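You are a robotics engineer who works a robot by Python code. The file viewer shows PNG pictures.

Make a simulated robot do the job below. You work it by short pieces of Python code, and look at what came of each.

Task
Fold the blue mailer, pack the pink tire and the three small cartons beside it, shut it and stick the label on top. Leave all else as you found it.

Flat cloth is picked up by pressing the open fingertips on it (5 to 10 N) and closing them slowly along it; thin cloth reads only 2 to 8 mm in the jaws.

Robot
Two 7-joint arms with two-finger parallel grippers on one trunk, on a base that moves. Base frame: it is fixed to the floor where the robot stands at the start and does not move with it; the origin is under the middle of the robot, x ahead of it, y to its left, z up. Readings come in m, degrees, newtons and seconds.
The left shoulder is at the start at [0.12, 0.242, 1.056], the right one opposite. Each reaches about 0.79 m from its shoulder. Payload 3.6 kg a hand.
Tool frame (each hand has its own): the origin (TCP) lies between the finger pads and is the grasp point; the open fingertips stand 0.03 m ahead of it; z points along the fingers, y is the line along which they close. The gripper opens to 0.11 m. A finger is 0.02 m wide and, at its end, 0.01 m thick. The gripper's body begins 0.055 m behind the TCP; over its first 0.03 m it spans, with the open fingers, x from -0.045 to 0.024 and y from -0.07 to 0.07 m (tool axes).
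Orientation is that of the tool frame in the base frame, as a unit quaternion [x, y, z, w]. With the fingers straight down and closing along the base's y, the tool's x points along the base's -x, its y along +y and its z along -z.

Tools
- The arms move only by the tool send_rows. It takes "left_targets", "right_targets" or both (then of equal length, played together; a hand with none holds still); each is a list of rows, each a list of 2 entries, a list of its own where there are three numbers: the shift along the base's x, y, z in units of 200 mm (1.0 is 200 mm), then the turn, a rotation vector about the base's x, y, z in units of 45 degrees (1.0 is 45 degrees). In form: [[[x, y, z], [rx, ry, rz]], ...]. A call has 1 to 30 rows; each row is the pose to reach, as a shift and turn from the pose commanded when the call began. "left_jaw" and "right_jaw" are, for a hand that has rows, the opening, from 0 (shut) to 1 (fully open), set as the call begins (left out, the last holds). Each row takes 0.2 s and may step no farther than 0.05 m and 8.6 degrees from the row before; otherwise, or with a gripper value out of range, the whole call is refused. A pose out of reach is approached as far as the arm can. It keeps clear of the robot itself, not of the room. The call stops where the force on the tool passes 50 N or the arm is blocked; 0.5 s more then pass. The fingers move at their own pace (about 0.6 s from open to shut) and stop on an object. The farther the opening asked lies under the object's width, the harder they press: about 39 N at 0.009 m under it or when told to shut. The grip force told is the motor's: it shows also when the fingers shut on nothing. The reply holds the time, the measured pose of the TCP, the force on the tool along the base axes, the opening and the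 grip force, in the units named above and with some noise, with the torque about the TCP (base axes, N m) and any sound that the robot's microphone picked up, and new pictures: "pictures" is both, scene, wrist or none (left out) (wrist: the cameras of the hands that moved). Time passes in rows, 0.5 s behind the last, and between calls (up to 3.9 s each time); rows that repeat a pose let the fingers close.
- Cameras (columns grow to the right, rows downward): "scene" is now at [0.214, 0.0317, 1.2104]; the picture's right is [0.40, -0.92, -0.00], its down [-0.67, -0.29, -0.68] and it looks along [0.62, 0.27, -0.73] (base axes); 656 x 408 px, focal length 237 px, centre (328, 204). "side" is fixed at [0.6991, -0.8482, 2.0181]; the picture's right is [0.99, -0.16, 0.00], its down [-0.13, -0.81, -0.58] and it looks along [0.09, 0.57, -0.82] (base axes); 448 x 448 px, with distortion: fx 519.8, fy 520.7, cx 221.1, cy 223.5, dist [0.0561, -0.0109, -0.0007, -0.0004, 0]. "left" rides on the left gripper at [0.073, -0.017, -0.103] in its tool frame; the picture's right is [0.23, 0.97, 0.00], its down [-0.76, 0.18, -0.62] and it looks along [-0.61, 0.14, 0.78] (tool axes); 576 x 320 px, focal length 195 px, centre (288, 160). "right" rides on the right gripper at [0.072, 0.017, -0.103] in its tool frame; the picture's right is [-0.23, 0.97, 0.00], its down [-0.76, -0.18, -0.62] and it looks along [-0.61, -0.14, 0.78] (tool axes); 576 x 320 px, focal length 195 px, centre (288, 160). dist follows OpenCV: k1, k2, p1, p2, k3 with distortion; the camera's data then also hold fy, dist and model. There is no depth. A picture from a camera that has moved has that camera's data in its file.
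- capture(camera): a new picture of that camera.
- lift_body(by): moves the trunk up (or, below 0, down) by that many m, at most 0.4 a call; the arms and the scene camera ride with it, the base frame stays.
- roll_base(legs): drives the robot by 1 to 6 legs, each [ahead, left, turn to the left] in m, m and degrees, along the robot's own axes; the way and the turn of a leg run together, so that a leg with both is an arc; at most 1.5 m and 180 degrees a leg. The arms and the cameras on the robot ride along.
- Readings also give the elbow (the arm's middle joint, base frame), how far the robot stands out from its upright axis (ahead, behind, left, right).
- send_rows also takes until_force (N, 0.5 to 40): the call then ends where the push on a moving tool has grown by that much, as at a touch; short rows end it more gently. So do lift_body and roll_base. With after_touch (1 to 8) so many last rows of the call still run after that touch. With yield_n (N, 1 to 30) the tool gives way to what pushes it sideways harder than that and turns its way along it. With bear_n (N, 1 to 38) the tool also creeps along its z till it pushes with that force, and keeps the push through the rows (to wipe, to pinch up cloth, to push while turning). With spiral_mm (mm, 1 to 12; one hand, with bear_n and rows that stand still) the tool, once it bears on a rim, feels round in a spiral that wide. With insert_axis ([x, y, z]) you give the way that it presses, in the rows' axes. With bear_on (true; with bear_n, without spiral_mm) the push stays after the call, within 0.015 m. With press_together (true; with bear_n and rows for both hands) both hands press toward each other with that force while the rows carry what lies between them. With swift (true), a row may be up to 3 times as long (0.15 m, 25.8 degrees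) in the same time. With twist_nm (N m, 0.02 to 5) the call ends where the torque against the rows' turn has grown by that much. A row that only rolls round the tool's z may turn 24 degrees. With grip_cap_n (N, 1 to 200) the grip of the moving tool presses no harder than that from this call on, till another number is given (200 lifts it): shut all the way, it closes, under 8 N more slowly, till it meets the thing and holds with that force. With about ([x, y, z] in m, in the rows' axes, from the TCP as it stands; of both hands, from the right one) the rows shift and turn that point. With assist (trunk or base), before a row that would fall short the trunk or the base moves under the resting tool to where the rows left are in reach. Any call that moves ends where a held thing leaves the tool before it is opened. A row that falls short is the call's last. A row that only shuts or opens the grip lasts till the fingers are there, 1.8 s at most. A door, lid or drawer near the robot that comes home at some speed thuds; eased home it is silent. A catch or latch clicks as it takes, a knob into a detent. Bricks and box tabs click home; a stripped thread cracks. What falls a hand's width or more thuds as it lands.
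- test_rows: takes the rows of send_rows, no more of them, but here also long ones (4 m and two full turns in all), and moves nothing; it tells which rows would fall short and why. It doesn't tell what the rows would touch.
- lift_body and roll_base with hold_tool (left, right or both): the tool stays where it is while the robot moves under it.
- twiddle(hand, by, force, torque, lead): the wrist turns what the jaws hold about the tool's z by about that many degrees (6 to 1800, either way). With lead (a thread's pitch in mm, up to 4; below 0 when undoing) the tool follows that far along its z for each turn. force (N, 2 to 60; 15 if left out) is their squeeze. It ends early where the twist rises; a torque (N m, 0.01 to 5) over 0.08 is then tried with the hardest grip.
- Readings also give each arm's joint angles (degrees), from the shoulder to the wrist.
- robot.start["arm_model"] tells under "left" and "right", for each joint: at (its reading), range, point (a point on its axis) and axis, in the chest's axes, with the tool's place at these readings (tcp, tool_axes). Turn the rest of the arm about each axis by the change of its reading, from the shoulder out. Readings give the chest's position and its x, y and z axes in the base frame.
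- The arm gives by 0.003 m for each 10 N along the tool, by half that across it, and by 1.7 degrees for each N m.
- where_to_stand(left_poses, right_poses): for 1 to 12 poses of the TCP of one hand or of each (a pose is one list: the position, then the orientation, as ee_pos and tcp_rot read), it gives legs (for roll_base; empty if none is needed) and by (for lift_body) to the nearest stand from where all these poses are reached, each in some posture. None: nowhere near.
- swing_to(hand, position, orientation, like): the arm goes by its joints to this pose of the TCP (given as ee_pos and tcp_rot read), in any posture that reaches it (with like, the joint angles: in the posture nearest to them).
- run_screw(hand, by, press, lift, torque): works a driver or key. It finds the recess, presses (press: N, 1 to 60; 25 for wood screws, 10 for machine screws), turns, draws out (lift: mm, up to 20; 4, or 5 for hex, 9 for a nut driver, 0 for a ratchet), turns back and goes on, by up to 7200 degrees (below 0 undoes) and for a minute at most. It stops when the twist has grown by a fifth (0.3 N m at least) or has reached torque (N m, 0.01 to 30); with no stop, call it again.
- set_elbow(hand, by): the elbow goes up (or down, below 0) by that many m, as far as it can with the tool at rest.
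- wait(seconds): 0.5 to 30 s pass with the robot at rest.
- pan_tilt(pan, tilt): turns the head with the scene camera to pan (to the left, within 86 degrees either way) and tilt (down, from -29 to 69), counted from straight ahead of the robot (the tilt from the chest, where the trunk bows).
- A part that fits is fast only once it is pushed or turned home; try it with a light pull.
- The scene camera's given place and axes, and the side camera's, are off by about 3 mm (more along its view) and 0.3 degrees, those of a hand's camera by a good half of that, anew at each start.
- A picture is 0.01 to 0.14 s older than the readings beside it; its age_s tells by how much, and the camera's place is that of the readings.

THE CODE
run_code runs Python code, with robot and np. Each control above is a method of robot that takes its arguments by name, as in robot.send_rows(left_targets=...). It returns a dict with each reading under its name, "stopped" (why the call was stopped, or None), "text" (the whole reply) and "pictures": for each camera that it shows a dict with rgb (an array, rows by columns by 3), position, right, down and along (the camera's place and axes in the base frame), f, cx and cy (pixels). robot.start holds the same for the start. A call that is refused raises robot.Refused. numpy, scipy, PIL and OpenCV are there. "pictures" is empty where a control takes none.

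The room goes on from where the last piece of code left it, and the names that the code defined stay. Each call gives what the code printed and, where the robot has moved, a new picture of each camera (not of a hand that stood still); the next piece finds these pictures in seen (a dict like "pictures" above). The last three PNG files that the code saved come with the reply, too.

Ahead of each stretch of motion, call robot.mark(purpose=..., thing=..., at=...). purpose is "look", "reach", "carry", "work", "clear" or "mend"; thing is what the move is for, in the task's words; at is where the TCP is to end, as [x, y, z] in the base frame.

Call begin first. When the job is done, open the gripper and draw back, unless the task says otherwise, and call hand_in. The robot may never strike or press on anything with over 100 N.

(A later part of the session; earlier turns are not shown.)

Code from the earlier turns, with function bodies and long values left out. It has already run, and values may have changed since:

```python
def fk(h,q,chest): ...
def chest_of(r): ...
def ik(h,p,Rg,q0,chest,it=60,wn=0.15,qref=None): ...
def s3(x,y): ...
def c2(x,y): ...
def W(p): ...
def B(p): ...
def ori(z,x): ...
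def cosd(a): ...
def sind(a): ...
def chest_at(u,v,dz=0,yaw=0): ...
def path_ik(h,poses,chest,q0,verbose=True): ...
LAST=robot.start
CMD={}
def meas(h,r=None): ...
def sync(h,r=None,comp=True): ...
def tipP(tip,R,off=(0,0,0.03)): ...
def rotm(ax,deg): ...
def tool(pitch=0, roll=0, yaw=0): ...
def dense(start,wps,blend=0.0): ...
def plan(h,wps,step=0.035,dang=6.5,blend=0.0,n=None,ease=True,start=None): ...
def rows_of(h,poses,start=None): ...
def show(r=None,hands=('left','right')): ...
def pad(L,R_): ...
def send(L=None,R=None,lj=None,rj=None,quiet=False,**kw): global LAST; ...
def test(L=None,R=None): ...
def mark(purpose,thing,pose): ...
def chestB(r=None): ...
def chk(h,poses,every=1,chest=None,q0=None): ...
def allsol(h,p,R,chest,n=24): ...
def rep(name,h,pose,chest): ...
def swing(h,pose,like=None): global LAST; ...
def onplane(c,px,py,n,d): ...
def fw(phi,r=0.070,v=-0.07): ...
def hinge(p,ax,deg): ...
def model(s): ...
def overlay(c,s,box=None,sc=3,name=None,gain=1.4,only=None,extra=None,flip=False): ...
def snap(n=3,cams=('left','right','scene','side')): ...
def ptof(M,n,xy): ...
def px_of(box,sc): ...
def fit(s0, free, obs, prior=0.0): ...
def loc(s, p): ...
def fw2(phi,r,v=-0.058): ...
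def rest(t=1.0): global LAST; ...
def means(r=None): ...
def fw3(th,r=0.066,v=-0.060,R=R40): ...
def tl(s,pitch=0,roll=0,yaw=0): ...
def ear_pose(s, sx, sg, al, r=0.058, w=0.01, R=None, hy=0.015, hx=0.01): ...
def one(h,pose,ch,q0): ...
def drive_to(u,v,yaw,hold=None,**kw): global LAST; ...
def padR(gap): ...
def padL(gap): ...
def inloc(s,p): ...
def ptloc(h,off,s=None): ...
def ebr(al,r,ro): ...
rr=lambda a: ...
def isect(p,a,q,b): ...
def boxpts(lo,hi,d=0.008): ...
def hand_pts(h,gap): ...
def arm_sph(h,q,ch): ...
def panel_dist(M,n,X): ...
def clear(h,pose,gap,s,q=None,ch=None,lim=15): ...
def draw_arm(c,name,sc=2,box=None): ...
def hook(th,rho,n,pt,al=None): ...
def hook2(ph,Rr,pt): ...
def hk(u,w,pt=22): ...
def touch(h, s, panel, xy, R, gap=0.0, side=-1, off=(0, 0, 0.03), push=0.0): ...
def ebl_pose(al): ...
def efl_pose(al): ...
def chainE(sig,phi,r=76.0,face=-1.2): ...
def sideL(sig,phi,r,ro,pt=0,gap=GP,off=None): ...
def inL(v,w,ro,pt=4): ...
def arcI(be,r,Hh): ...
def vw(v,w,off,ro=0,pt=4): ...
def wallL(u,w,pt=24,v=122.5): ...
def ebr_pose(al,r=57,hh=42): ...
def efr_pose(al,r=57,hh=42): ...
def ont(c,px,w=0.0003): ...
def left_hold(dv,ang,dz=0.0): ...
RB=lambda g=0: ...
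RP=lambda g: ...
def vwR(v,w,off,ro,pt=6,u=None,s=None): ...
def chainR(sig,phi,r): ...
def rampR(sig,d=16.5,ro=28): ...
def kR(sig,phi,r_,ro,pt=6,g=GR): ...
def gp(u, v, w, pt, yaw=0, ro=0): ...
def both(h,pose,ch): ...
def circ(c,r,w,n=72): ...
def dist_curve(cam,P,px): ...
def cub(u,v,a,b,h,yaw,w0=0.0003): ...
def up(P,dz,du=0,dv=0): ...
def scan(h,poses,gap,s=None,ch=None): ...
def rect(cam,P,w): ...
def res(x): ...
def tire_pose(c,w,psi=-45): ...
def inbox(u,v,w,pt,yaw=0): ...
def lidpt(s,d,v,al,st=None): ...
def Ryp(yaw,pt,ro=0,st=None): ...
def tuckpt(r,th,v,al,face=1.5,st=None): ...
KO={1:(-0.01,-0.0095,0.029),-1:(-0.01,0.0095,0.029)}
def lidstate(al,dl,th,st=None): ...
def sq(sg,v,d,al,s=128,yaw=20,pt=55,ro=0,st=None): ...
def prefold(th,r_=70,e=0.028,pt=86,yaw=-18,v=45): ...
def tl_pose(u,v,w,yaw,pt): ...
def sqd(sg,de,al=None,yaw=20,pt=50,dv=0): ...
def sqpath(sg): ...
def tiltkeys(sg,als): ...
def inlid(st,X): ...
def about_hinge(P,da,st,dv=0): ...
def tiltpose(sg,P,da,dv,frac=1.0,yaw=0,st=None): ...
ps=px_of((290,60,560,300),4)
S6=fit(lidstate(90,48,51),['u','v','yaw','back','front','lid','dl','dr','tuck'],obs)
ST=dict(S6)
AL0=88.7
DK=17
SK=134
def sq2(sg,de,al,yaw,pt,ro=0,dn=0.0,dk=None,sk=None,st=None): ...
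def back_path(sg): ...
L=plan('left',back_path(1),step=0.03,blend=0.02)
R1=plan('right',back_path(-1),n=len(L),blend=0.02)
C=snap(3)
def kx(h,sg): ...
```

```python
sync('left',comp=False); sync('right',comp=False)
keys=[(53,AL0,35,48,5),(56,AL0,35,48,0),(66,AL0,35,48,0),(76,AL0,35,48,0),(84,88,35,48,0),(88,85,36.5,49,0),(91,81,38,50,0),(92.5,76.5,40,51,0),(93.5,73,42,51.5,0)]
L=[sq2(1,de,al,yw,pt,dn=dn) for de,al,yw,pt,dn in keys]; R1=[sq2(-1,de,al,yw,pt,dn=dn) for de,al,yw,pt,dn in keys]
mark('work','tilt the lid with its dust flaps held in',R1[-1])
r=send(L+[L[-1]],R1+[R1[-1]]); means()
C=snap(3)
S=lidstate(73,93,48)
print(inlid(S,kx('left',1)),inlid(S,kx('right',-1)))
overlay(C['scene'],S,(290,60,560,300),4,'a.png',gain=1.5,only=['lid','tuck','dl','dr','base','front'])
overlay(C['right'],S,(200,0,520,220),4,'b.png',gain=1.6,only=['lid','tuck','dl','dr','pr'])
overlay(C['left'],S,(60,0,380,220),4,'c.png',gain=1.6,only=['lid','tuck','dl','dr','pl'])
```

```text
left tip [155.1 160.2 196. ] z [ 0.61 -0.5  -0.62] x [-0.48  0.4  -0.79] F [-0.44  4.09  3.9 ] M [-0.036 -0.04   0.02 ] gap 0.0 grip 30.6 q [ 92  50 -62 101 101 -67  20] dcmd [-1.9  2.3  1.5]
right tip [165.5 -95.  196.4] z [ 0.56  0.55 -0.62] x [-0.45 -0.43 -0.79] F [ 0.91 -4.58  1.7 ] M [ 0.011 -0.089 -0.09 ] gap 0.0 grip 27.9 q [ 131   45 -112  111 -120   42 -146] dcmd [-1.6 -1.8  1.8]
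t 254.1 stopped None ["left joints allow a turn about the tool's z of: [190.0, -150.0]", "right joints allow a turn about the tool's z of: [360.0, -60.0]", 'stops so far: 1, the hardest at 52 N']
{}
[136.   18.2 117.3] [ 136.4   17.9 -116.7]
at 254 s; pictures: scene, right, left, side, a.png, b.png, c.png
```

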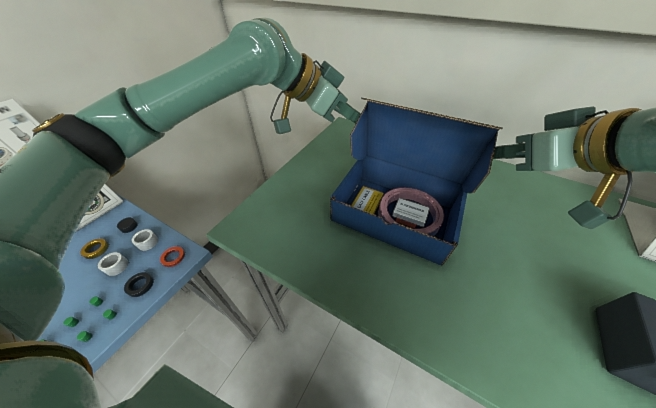

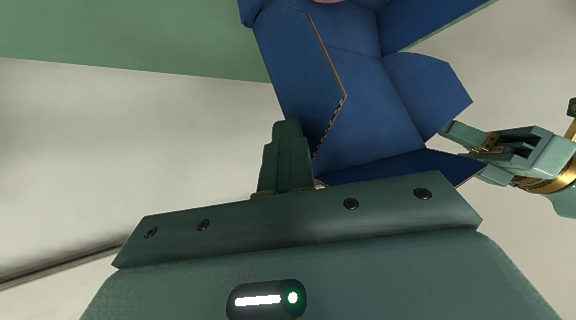

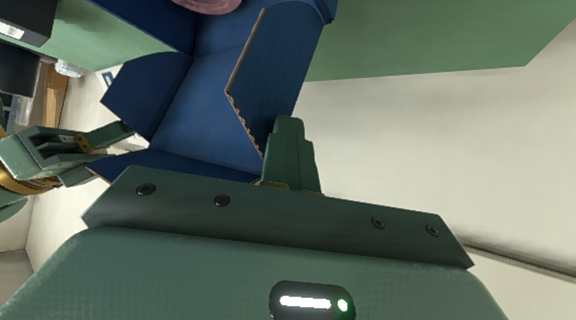

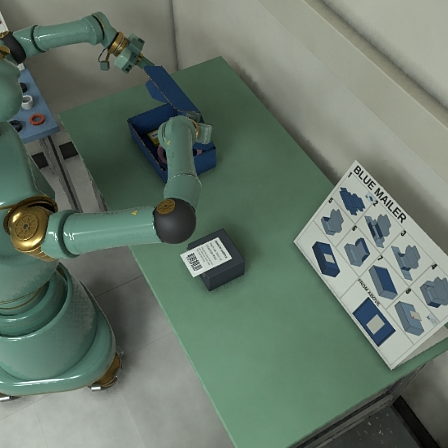

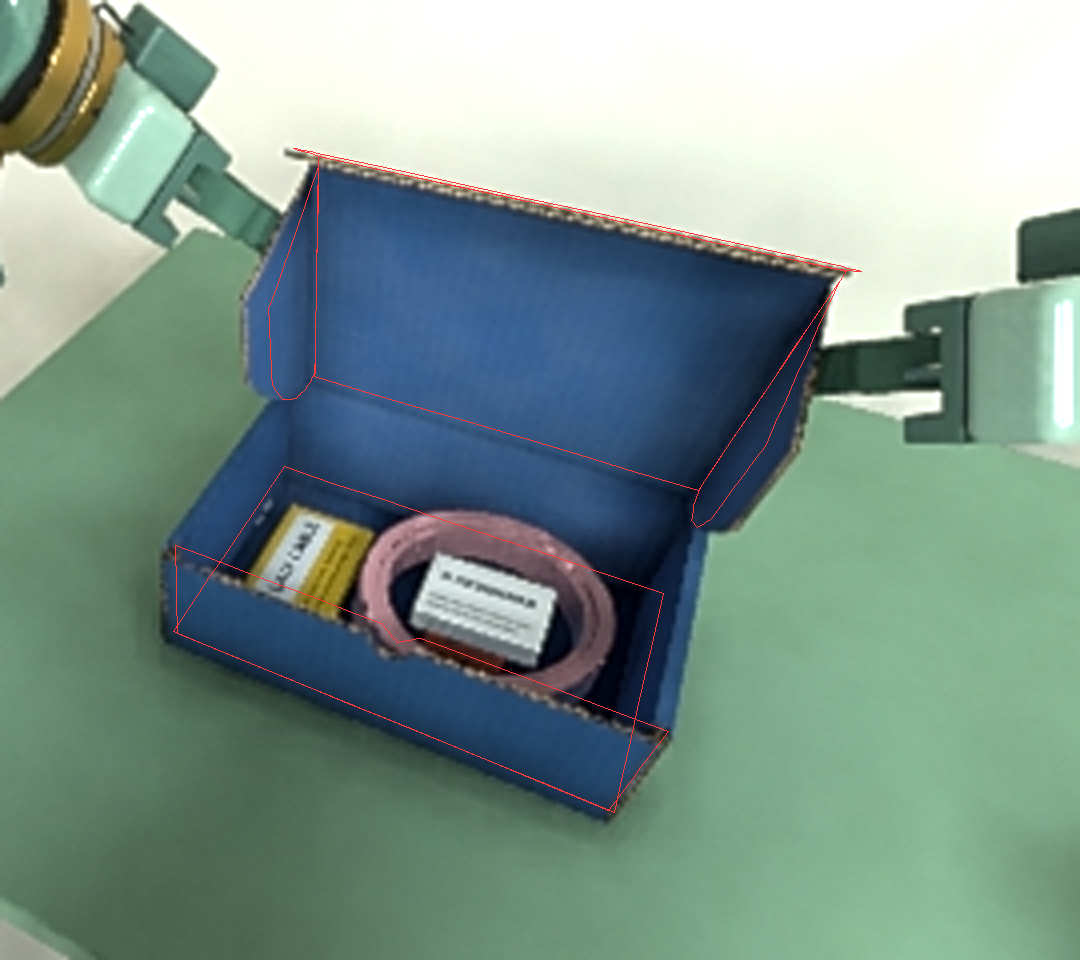

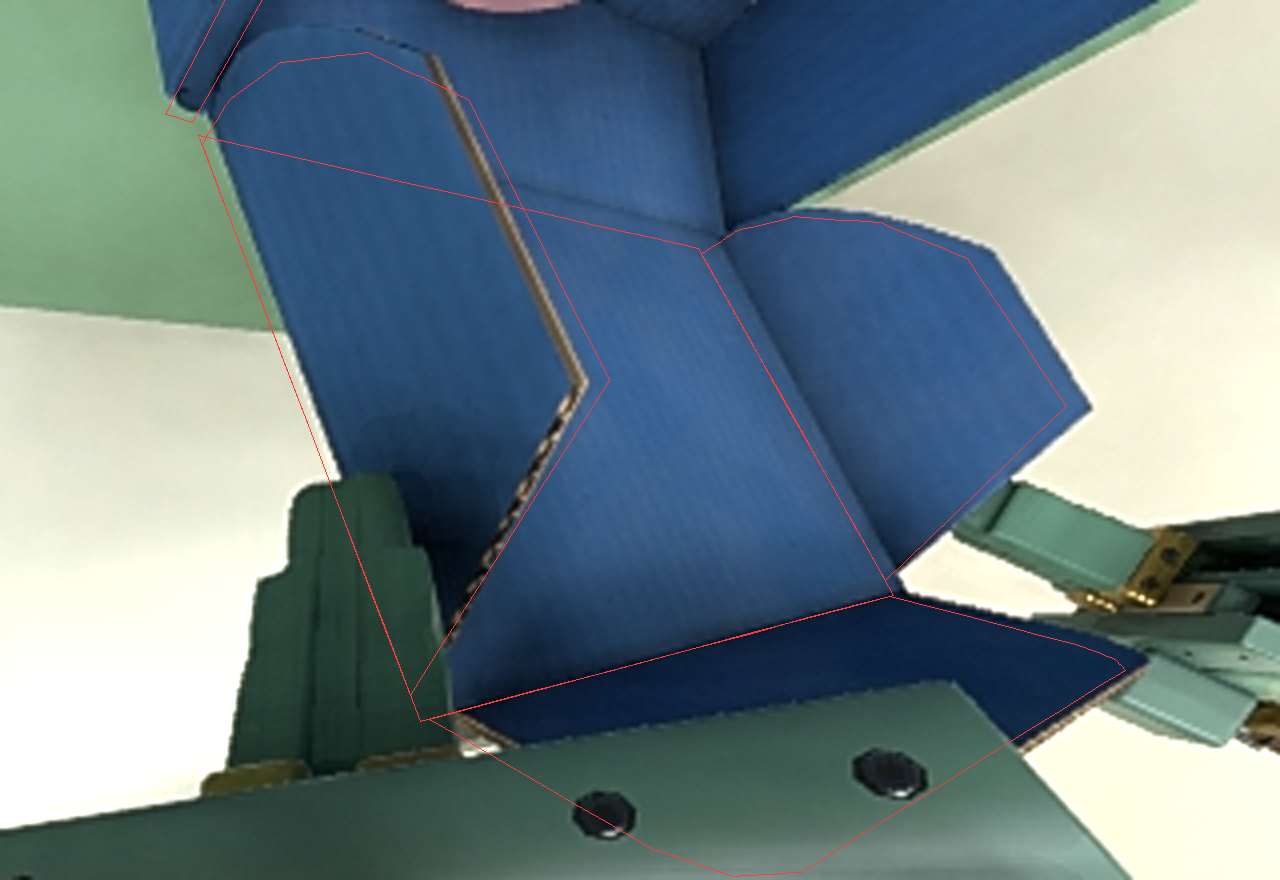

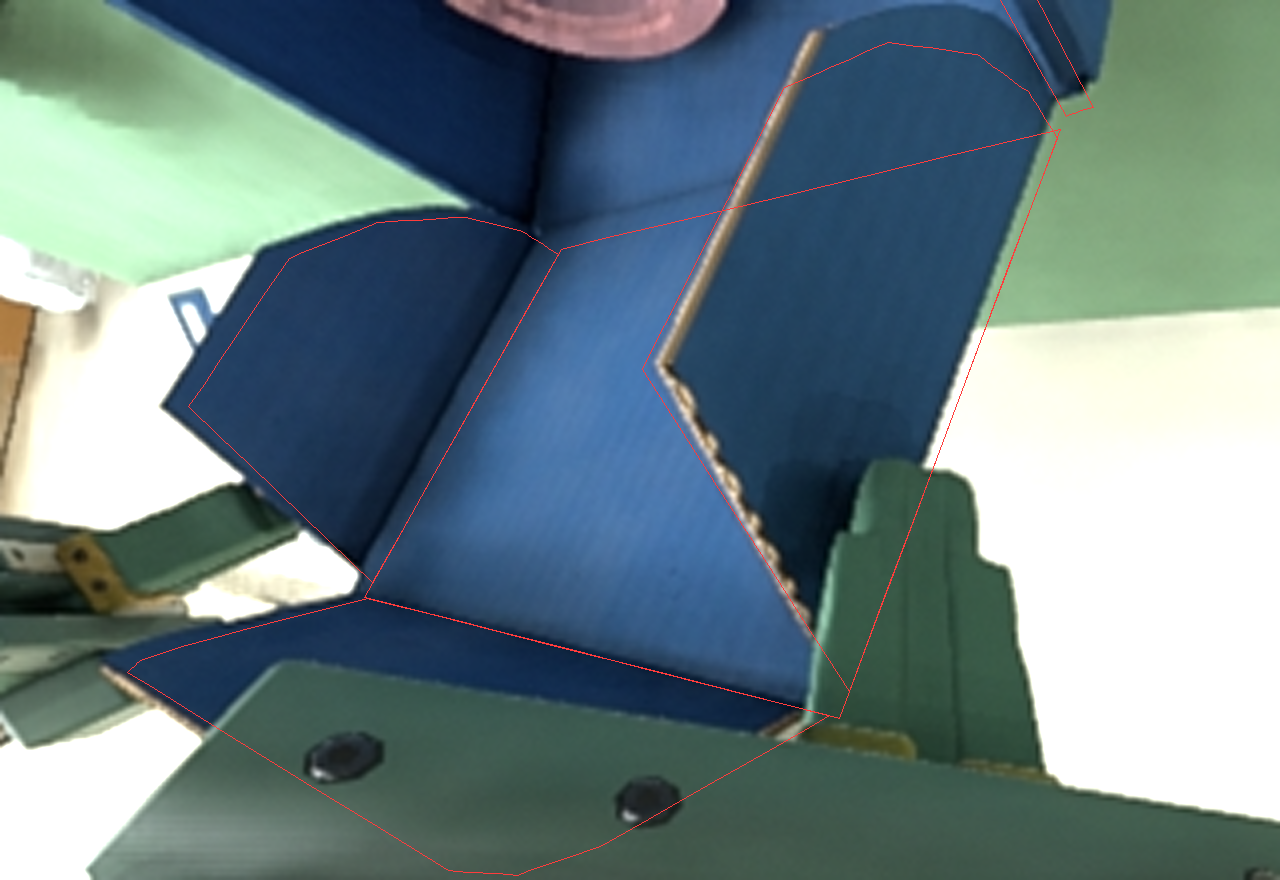

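```python
cs,cr,cl=C['scene'],C['right'],C['left']; pr4=px_of((200,0,520,220),4); pl4=px_of((60,0,380,220),4)
obs=[(cs,ps(163,638),'base',1),(cs,ps(609,820),'base',0),(cs,ps(246,302),'dl',5),(cs,ps(247,378),'dl',4),(cs,ps(800,447),'dr',4),(cs,ps(500,196),'tuck',4,5),(cs,ps(800,262),'tuck',4,5),(cs,ps(668,740),'front',6),(cs,ps(163,557),'front',2),
     (cr,pr4(583,384),'dr',5),(cr,pr4(432,57),'dr',4),(cr,pr4(992,249),'dl',4),(cr,pr4(1091,408),'dl',5),(cr,pr4(897,571),'dl',6),(cr,pr4(725,232),'lid',1),
     (cl,pl4(660,362),'dl',5),(cl,pl4(817,32),'dl',4),(cl,pl4(162,404),'dr',5),(cl,pl4(258,250),'dr',4),(cl,pl4(360,571),'dr',6),(cl,pl4(535,232),'lid',0)]
S7=fit(lidstate(75,82,48),['u','v','yaw','back','front','lid','dl','dr','tuck'],obs)
print('alpha',180-S7['back']-S7['lid']); print(inlid(S7,kx('left',1)),inlid(S7,kx('right',-1)))
overlay(cr,S7,(200,0,520,220),3,'b.png',gain=1.6,only=['lid','tuck','dl','dr','pr'])
overlay(cl,S7,(60,0,380,220),3,'c.png',gain=1.6,only=['lid','tuck','dl','dr','pl'])
```

```text
{'u': 120.9, 'v': 32.0, 'yaw': 2.3, 'back': 87.7, 'front': 85.9, 'lid': 18.5, 'dl': 84.6, 'dr': 81.6, 'tuck': 48.8} res [  0.7   0.2  -0.    0.6  -0.7   0.7   0.4   1.1 -14.7  21.4  -0.1   0.1
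  -1.3   0.8   0.9  -0.8  -0.7  -2.1   0.4   2.2   2.5   2.2   2.   -0.5
   1.    2.3  -2.6   2.2   0.9  -0.2  -0.9   4.7  -1.4   0.8  -0.9   2.3
   0.    2.9   3.4   2.1]
alpha 73.75323114479164
[133.9  13.7 116. ] [ 134.3   13.3 -118. ]
at 254 s; pictures: b.png, c.png
```

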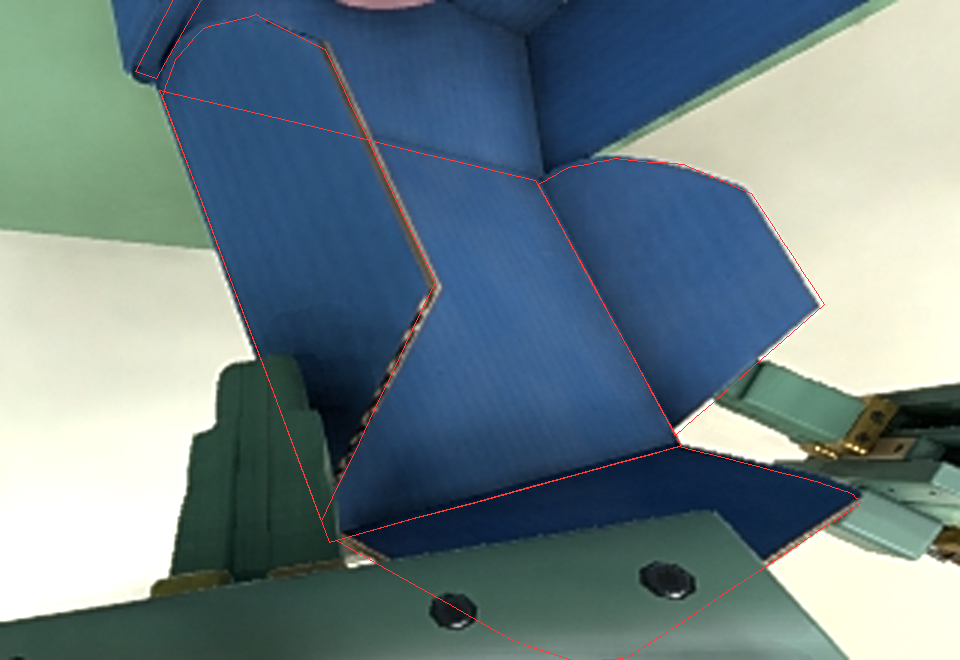

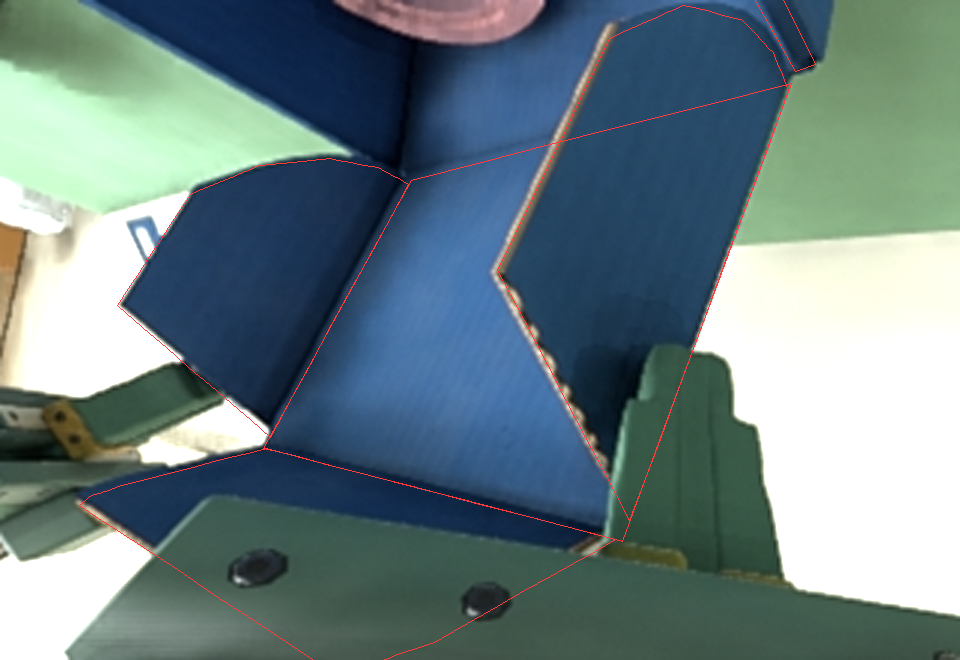

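```python
ST=dict(S7)
ax=rotm([0,0,1],ST['yaw'])@np.array([0,1.,0])
PL0=(CMD['left'][0]-0.0036*ax,CMD['left'][1]); PR0=(CMD['right'][0]+0.0042*ax,CMD['right'][1])
r=send(plan('left',[PL0],n=3,ease=False),plan('right',[PR0],n=3,ease=False))
C=snap(3)
S=lidstate(73.7,95,48)
print(inlid(S,kx('left',1)),inlid(S,kx('right',-1)))
overlay(C['scene'],S,(290,60,560,300),4,'a.png',gain=1.5,only=['lid','tuck','dl','dr','base','front'])
overlay(C['right'],S,(200,0,520,220),4,'b.png',gain=1.6,only=['lid','tuck','dl','dr','pr'])
overlay(C['left'],S,(60,0,380,220),4,'c.png',gain=1.6,only=['lid','tuck','dl','dr','pl'])
```

```text
left tip [155.6 155.5 195.1] z [ 0.61 -0.5  -0.62] x [-0.48  0.39 -0.78] F [-0.47  5.8   4.9 ] M [-0.043 -0.091  0.08 ] gap 0.0 grip 30.2 q [ 93  49 -62 101 101 -67  21] dcmd [-1.7  1.1  0.6]
right tip [166.6 -92.3 196.3] z [ 0.57  0.55 -0.62] x [-0.45 -0.43 -0.79] F [ 0.82 -6.88  2.  ] M [-0.057 -0.011 -0.07 ] gap 0.0 grip 28.1 q [ 131   44 -112  111 -120   42 -146] dcmd [-0.3 -3.2  1.7]
t 255.0 stopped None ["left joints allow a turn about the tool's z of: [190.0, -150.0]", "right joints allow a turn about the tool's z of: [360.0, -60.0]", 'stops so far: 1, the hardest at 52 N']
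[133.   13.6 111.3] [ 133.8   12.  -115.3]
at 255 s; pictures: scene, left, side, a.png, b.png, c.png
```

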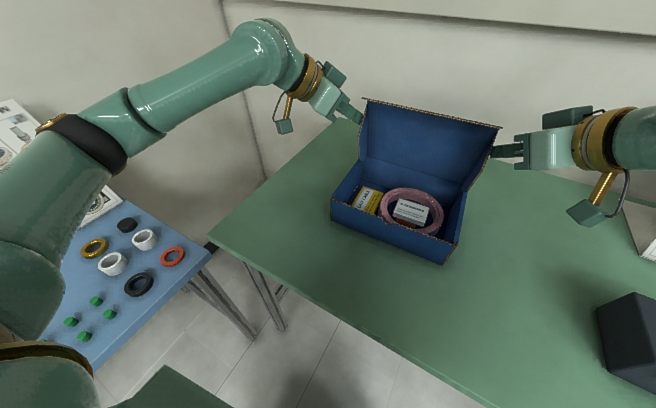

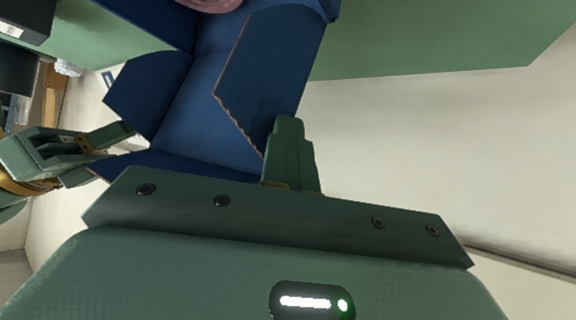

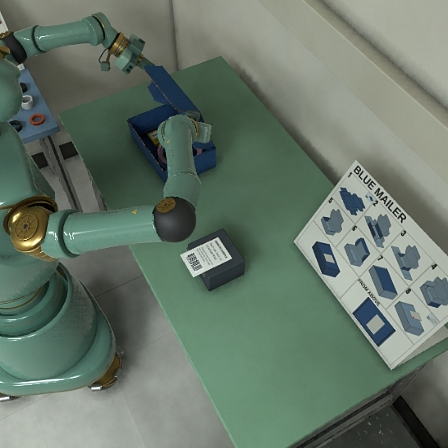

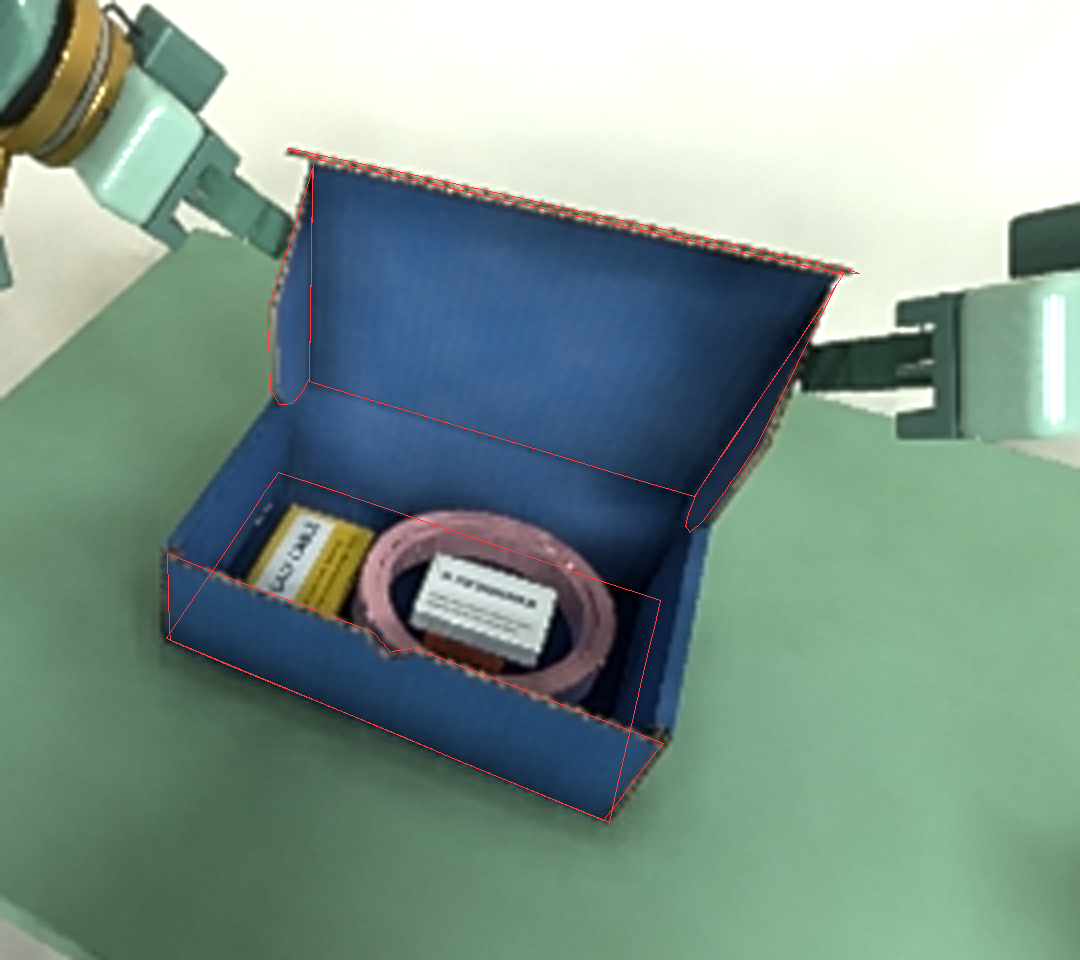

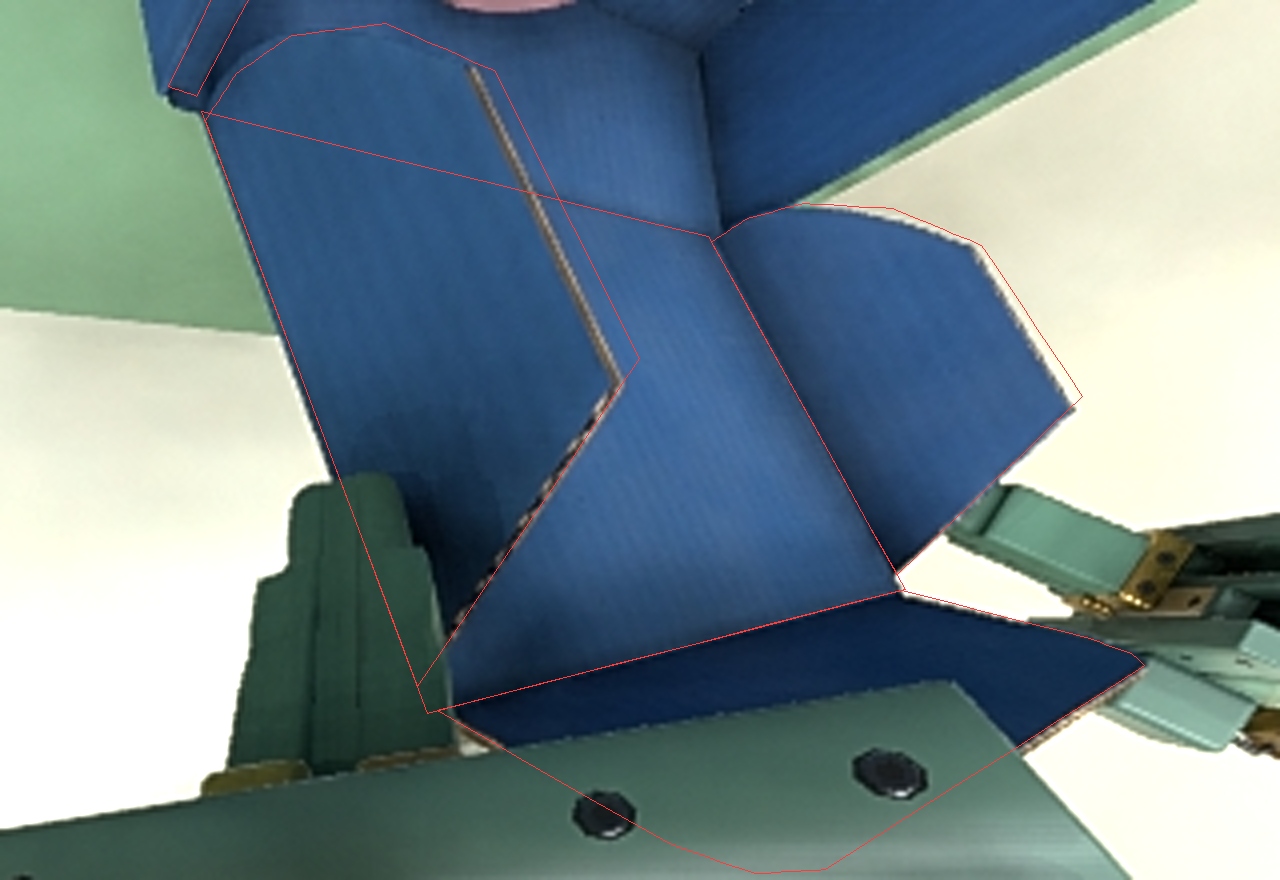

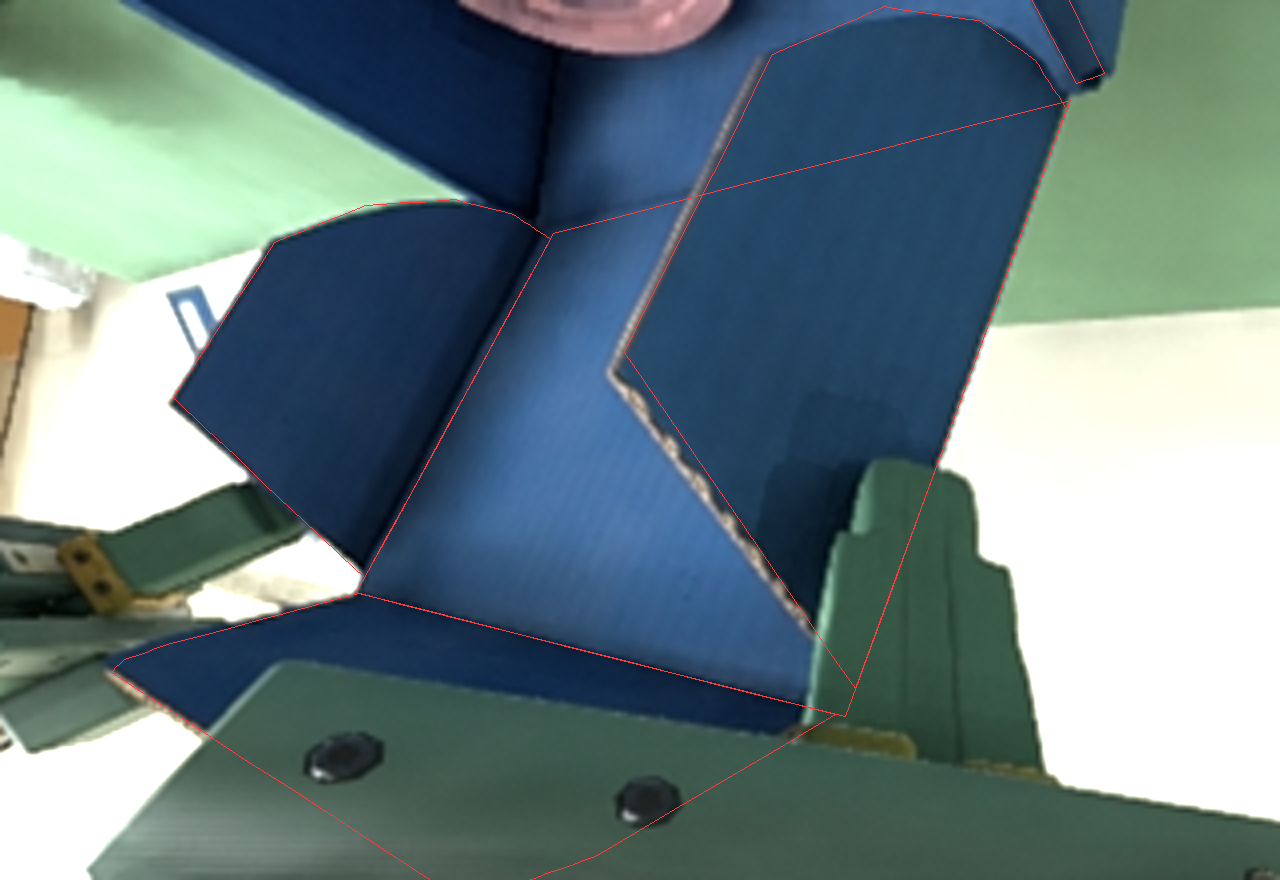

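```python
AL1=73.7
def tl2(sg,P,al,dv=0.0,dr=0.0):
    K=about_hinge((P[0]+P[1]@np.array(KO[sg]),P[1]),AL1-al,ST,-sg*dv)[0]
    yw=np.interp(al,[28,45,60,73.7],[50,50,46,42]); pt=np.interp(al,[28,45,60,73.7],[52,54,54,51.5])
    R=Ryp(-sg*yw,pt)@Ryp(-sg*42,51.5).T@P[1]
    return tipP(K,R,KO[sg])
als=(72.5,70,67,63.5,60,56.5,53,51)
L=[tl2(1,PL0,a) for a in als]; R1=[tl2(-1,PR0,a,0.9) for a in als]
mark('work','tilt the lid with its dust flaps held in',R1[-1])
r=send(L,R1)
C=snap(3)
S=lidstate(51,95,48)
print(inlid(S,kx('left',1)),inlid(S,kx('right',-1)))
overlay(C['scene'],S,(290,60,560,300),4,'a.png',gain=1.5,only=['lid','tuck','dl','dr','base','front'])
overlay(C['right'],S,(200,0,520,220),4,'b.png',gain=1.6,only=['lid','tuck','dl','dr','pr'])
overlay(C['left'],S,(60,0,380,220),4,'c.png',gain=1.6,only=['lid','tuck','dl','dr','pl'])
```

```text
left tip [111.5 154.3 167.7] z [ 0.56 -0.58 -0.59] x [-0.41  0.42 -0.81] F [-0.35  5.23  1.2 ] M [ 0.017 -0.07   0.08 ] gap 0.0 grip 30.6 q [ 85  56 -60 109 103 -60  11] dcmd [-3.4  2.2  1.9]
right tip [124.6 -91.4 168.9] z [ 0.52  0.63 -0.58] x [-0.37 -0.45 -0.81] F [-0.65 -5.08  3.7 ] M [ 0.034 -0.023 -0.05 ] gap 0.0 grip 28.4 q [ 127   50 -112  120 -129   37 -142] dcmd [-0.  -2.2  2.9]
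t 257.2 stopped None ["left joints allow a turn about the tool's z of: [180.0, -160.0]", "right joints allow a turn about the tool's z of: [360.0, -90.0]", 'stops so far: 1, the hardest at 52 N']
[135.4  13.8 112.4] [ 134.4   10.4 -113.4]
at 257 s; pictures: scene, right, left, side, a.png, b.png, c.png
```

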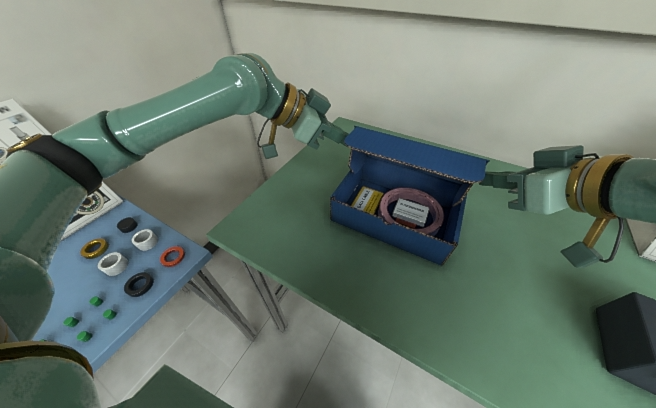

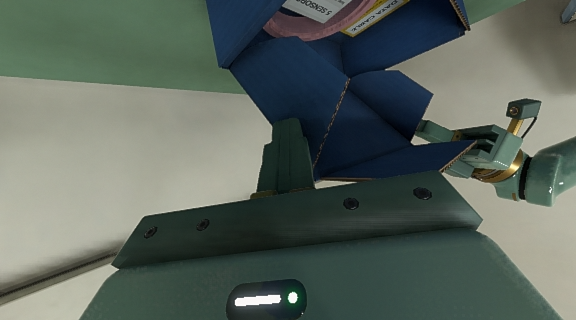

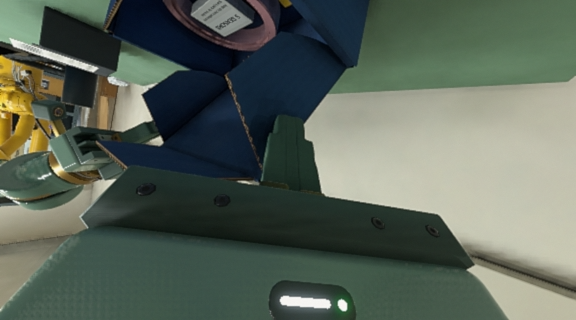

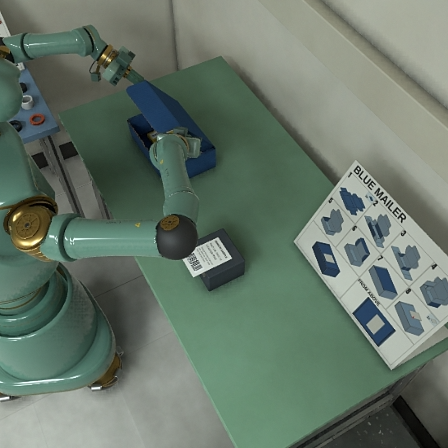

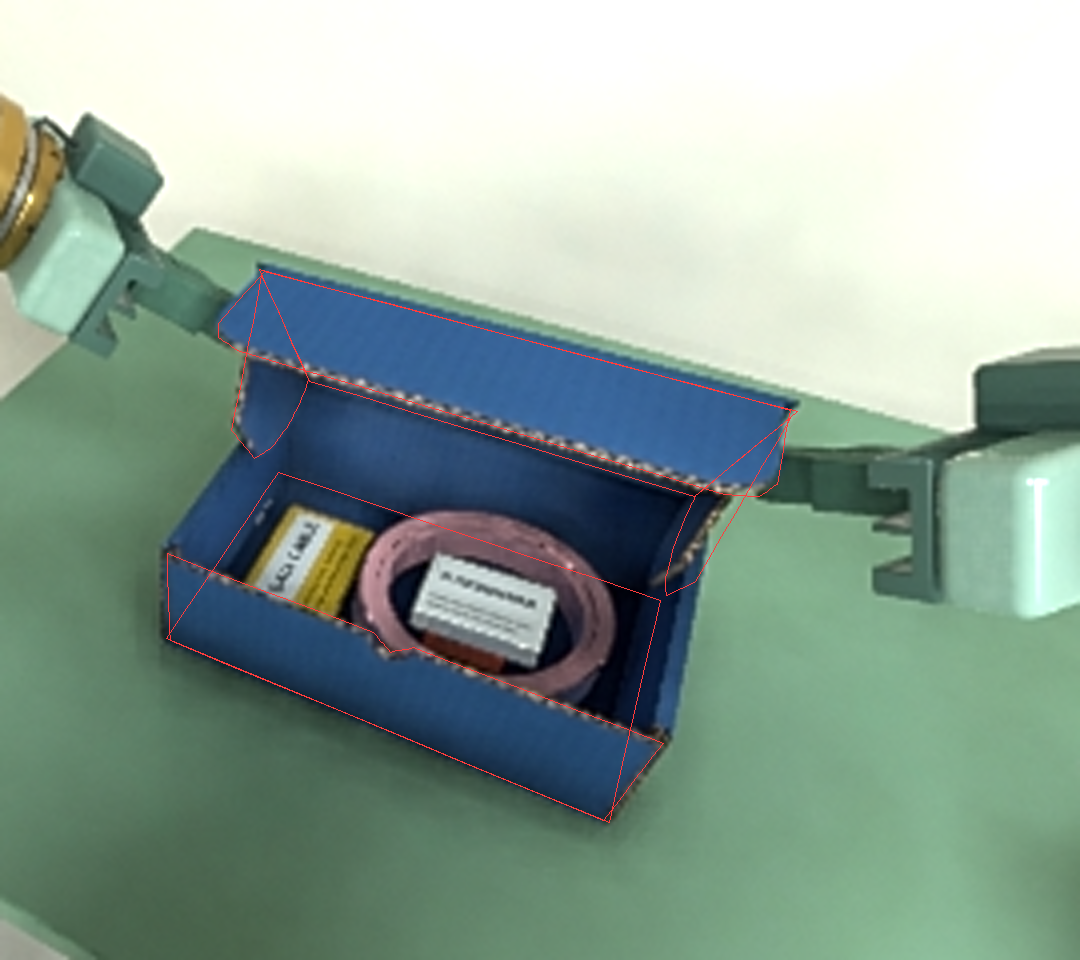

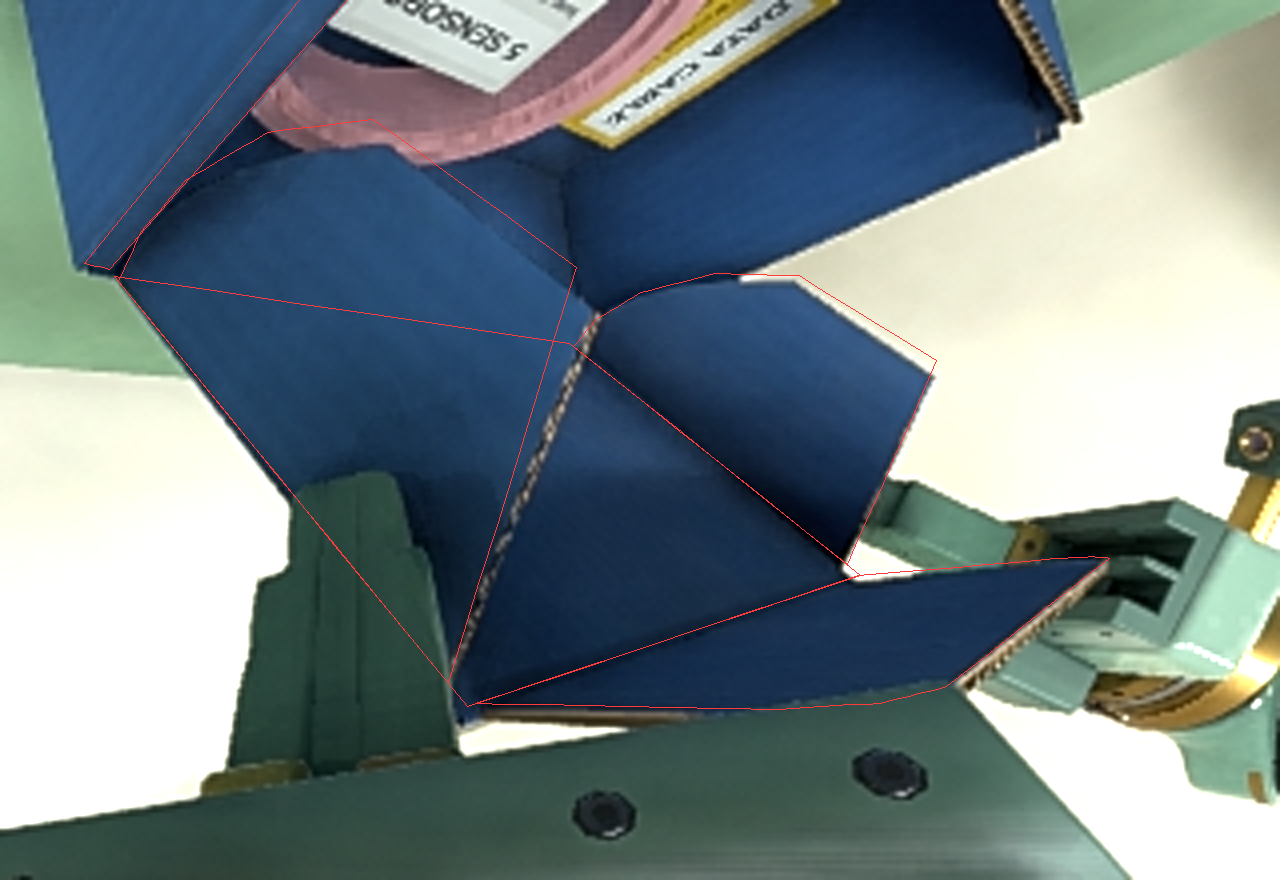

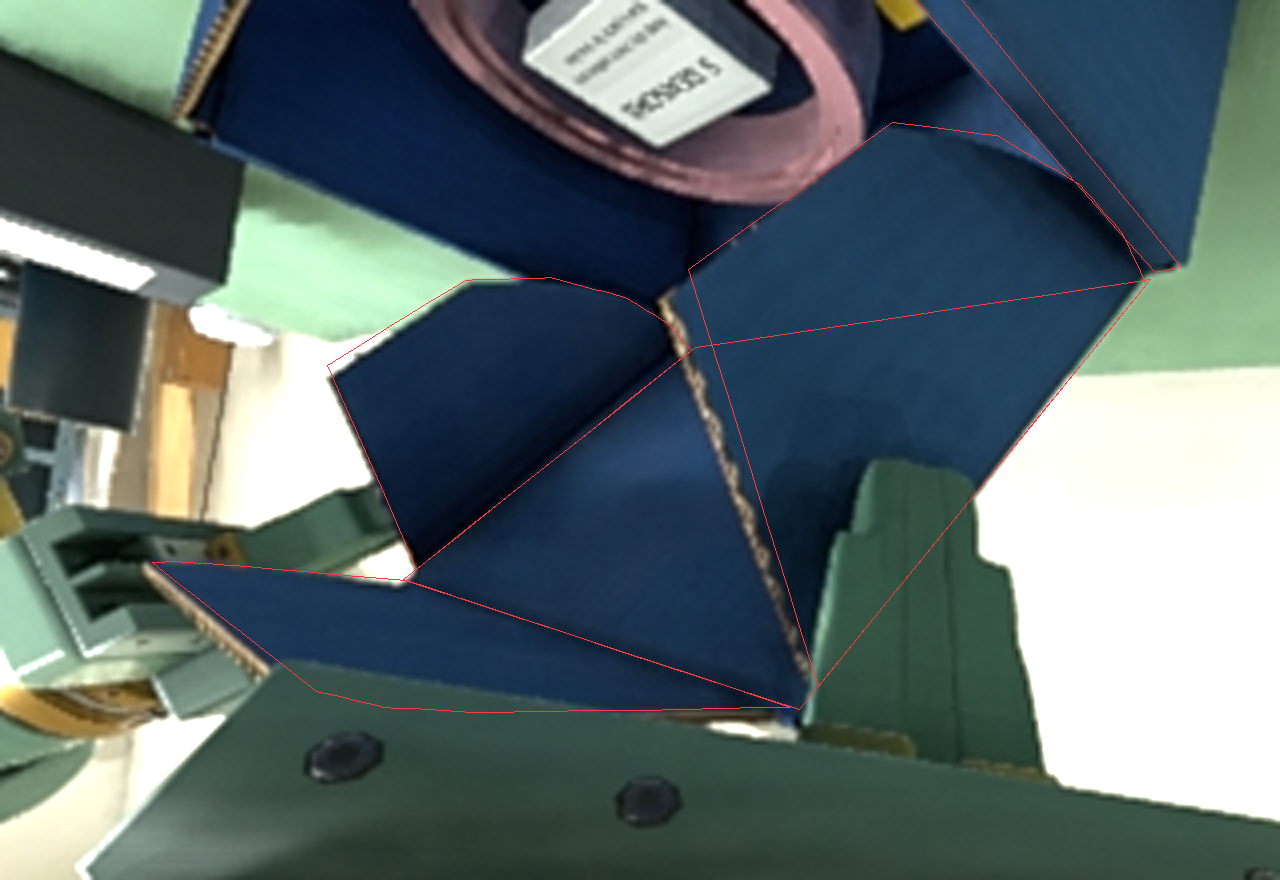

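```python
als=(49.5,46,42,38,34,30.5,28,27)
L=[tl2(1,PL0,a,-0.4) for a in als]; R1=[tl2(-1,PR0,a,0.0) for a in als]
scan('left',L[-2:],0,lidstate(28,97,48)); scan('right',R1[-2:],0,lidstate(28,97,48))
r=send(L,R1)
C=snap(2,('scene','right','left'))
S=lidstate(28,97,48)
overlay(C['scene'],S,(290,100,560,300),4,'a.png',gain=1.5,only=['lid','tuck','dl','dr','base','front'])
overlay(C['right'],S,(200,0,520,220),4,'b.png',gain=1.6,only=['lid','tuck','dl','dr','pr'])
```

```text
left 0 [ 85 151 122] j4:30 0.0 {'fing-dl': -1}
left 1 [ 84 151 120] j4:29 0.0 {'fing-dl': -1}
right 0 [ 95 -91 122] j4:19 0.0 {'fing-dr': -1}
right 1 [ 94 -91 120] j4:19 0.0 {'fing-dr': -1}
left tip [ 84.9 151.9 119.1] z [ 0.54 -0.58 -0.61] x [-0.41  0.46 -0.79] F [-1.52  2.88  2.6 ] M [-0.057 -0.011  0.03 ] gap 0.0 grip 30.4 q [ 80  60 -63 115  99 -54   9] dcmd [ 0.4  0.5 -1.1]
right tip [ 92.7 -94.8 121.5] z [ 0.48  0.63 -0.61] x [-0.38 -0.48 -0.79] F [-0.45 -4.51 -0.2 ] M [-0.057 -0.011 -0.03 ] gap 0.0 grip 28.4 q [ 122   51 -114  126 -138   38 -137] dcmd [-1.4 -3.4  1.2]
t 259.0 stopped None ["left joints allow a turn about the tool's z of: [180.0, -160.0]", "right joints allow a turn about the tool's z of: [360.0, -80.0]", 'stops so far: 1, the hardest at 52 N']
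at 259 s; pictures: scene, right, left, side, a.png, b.png
```

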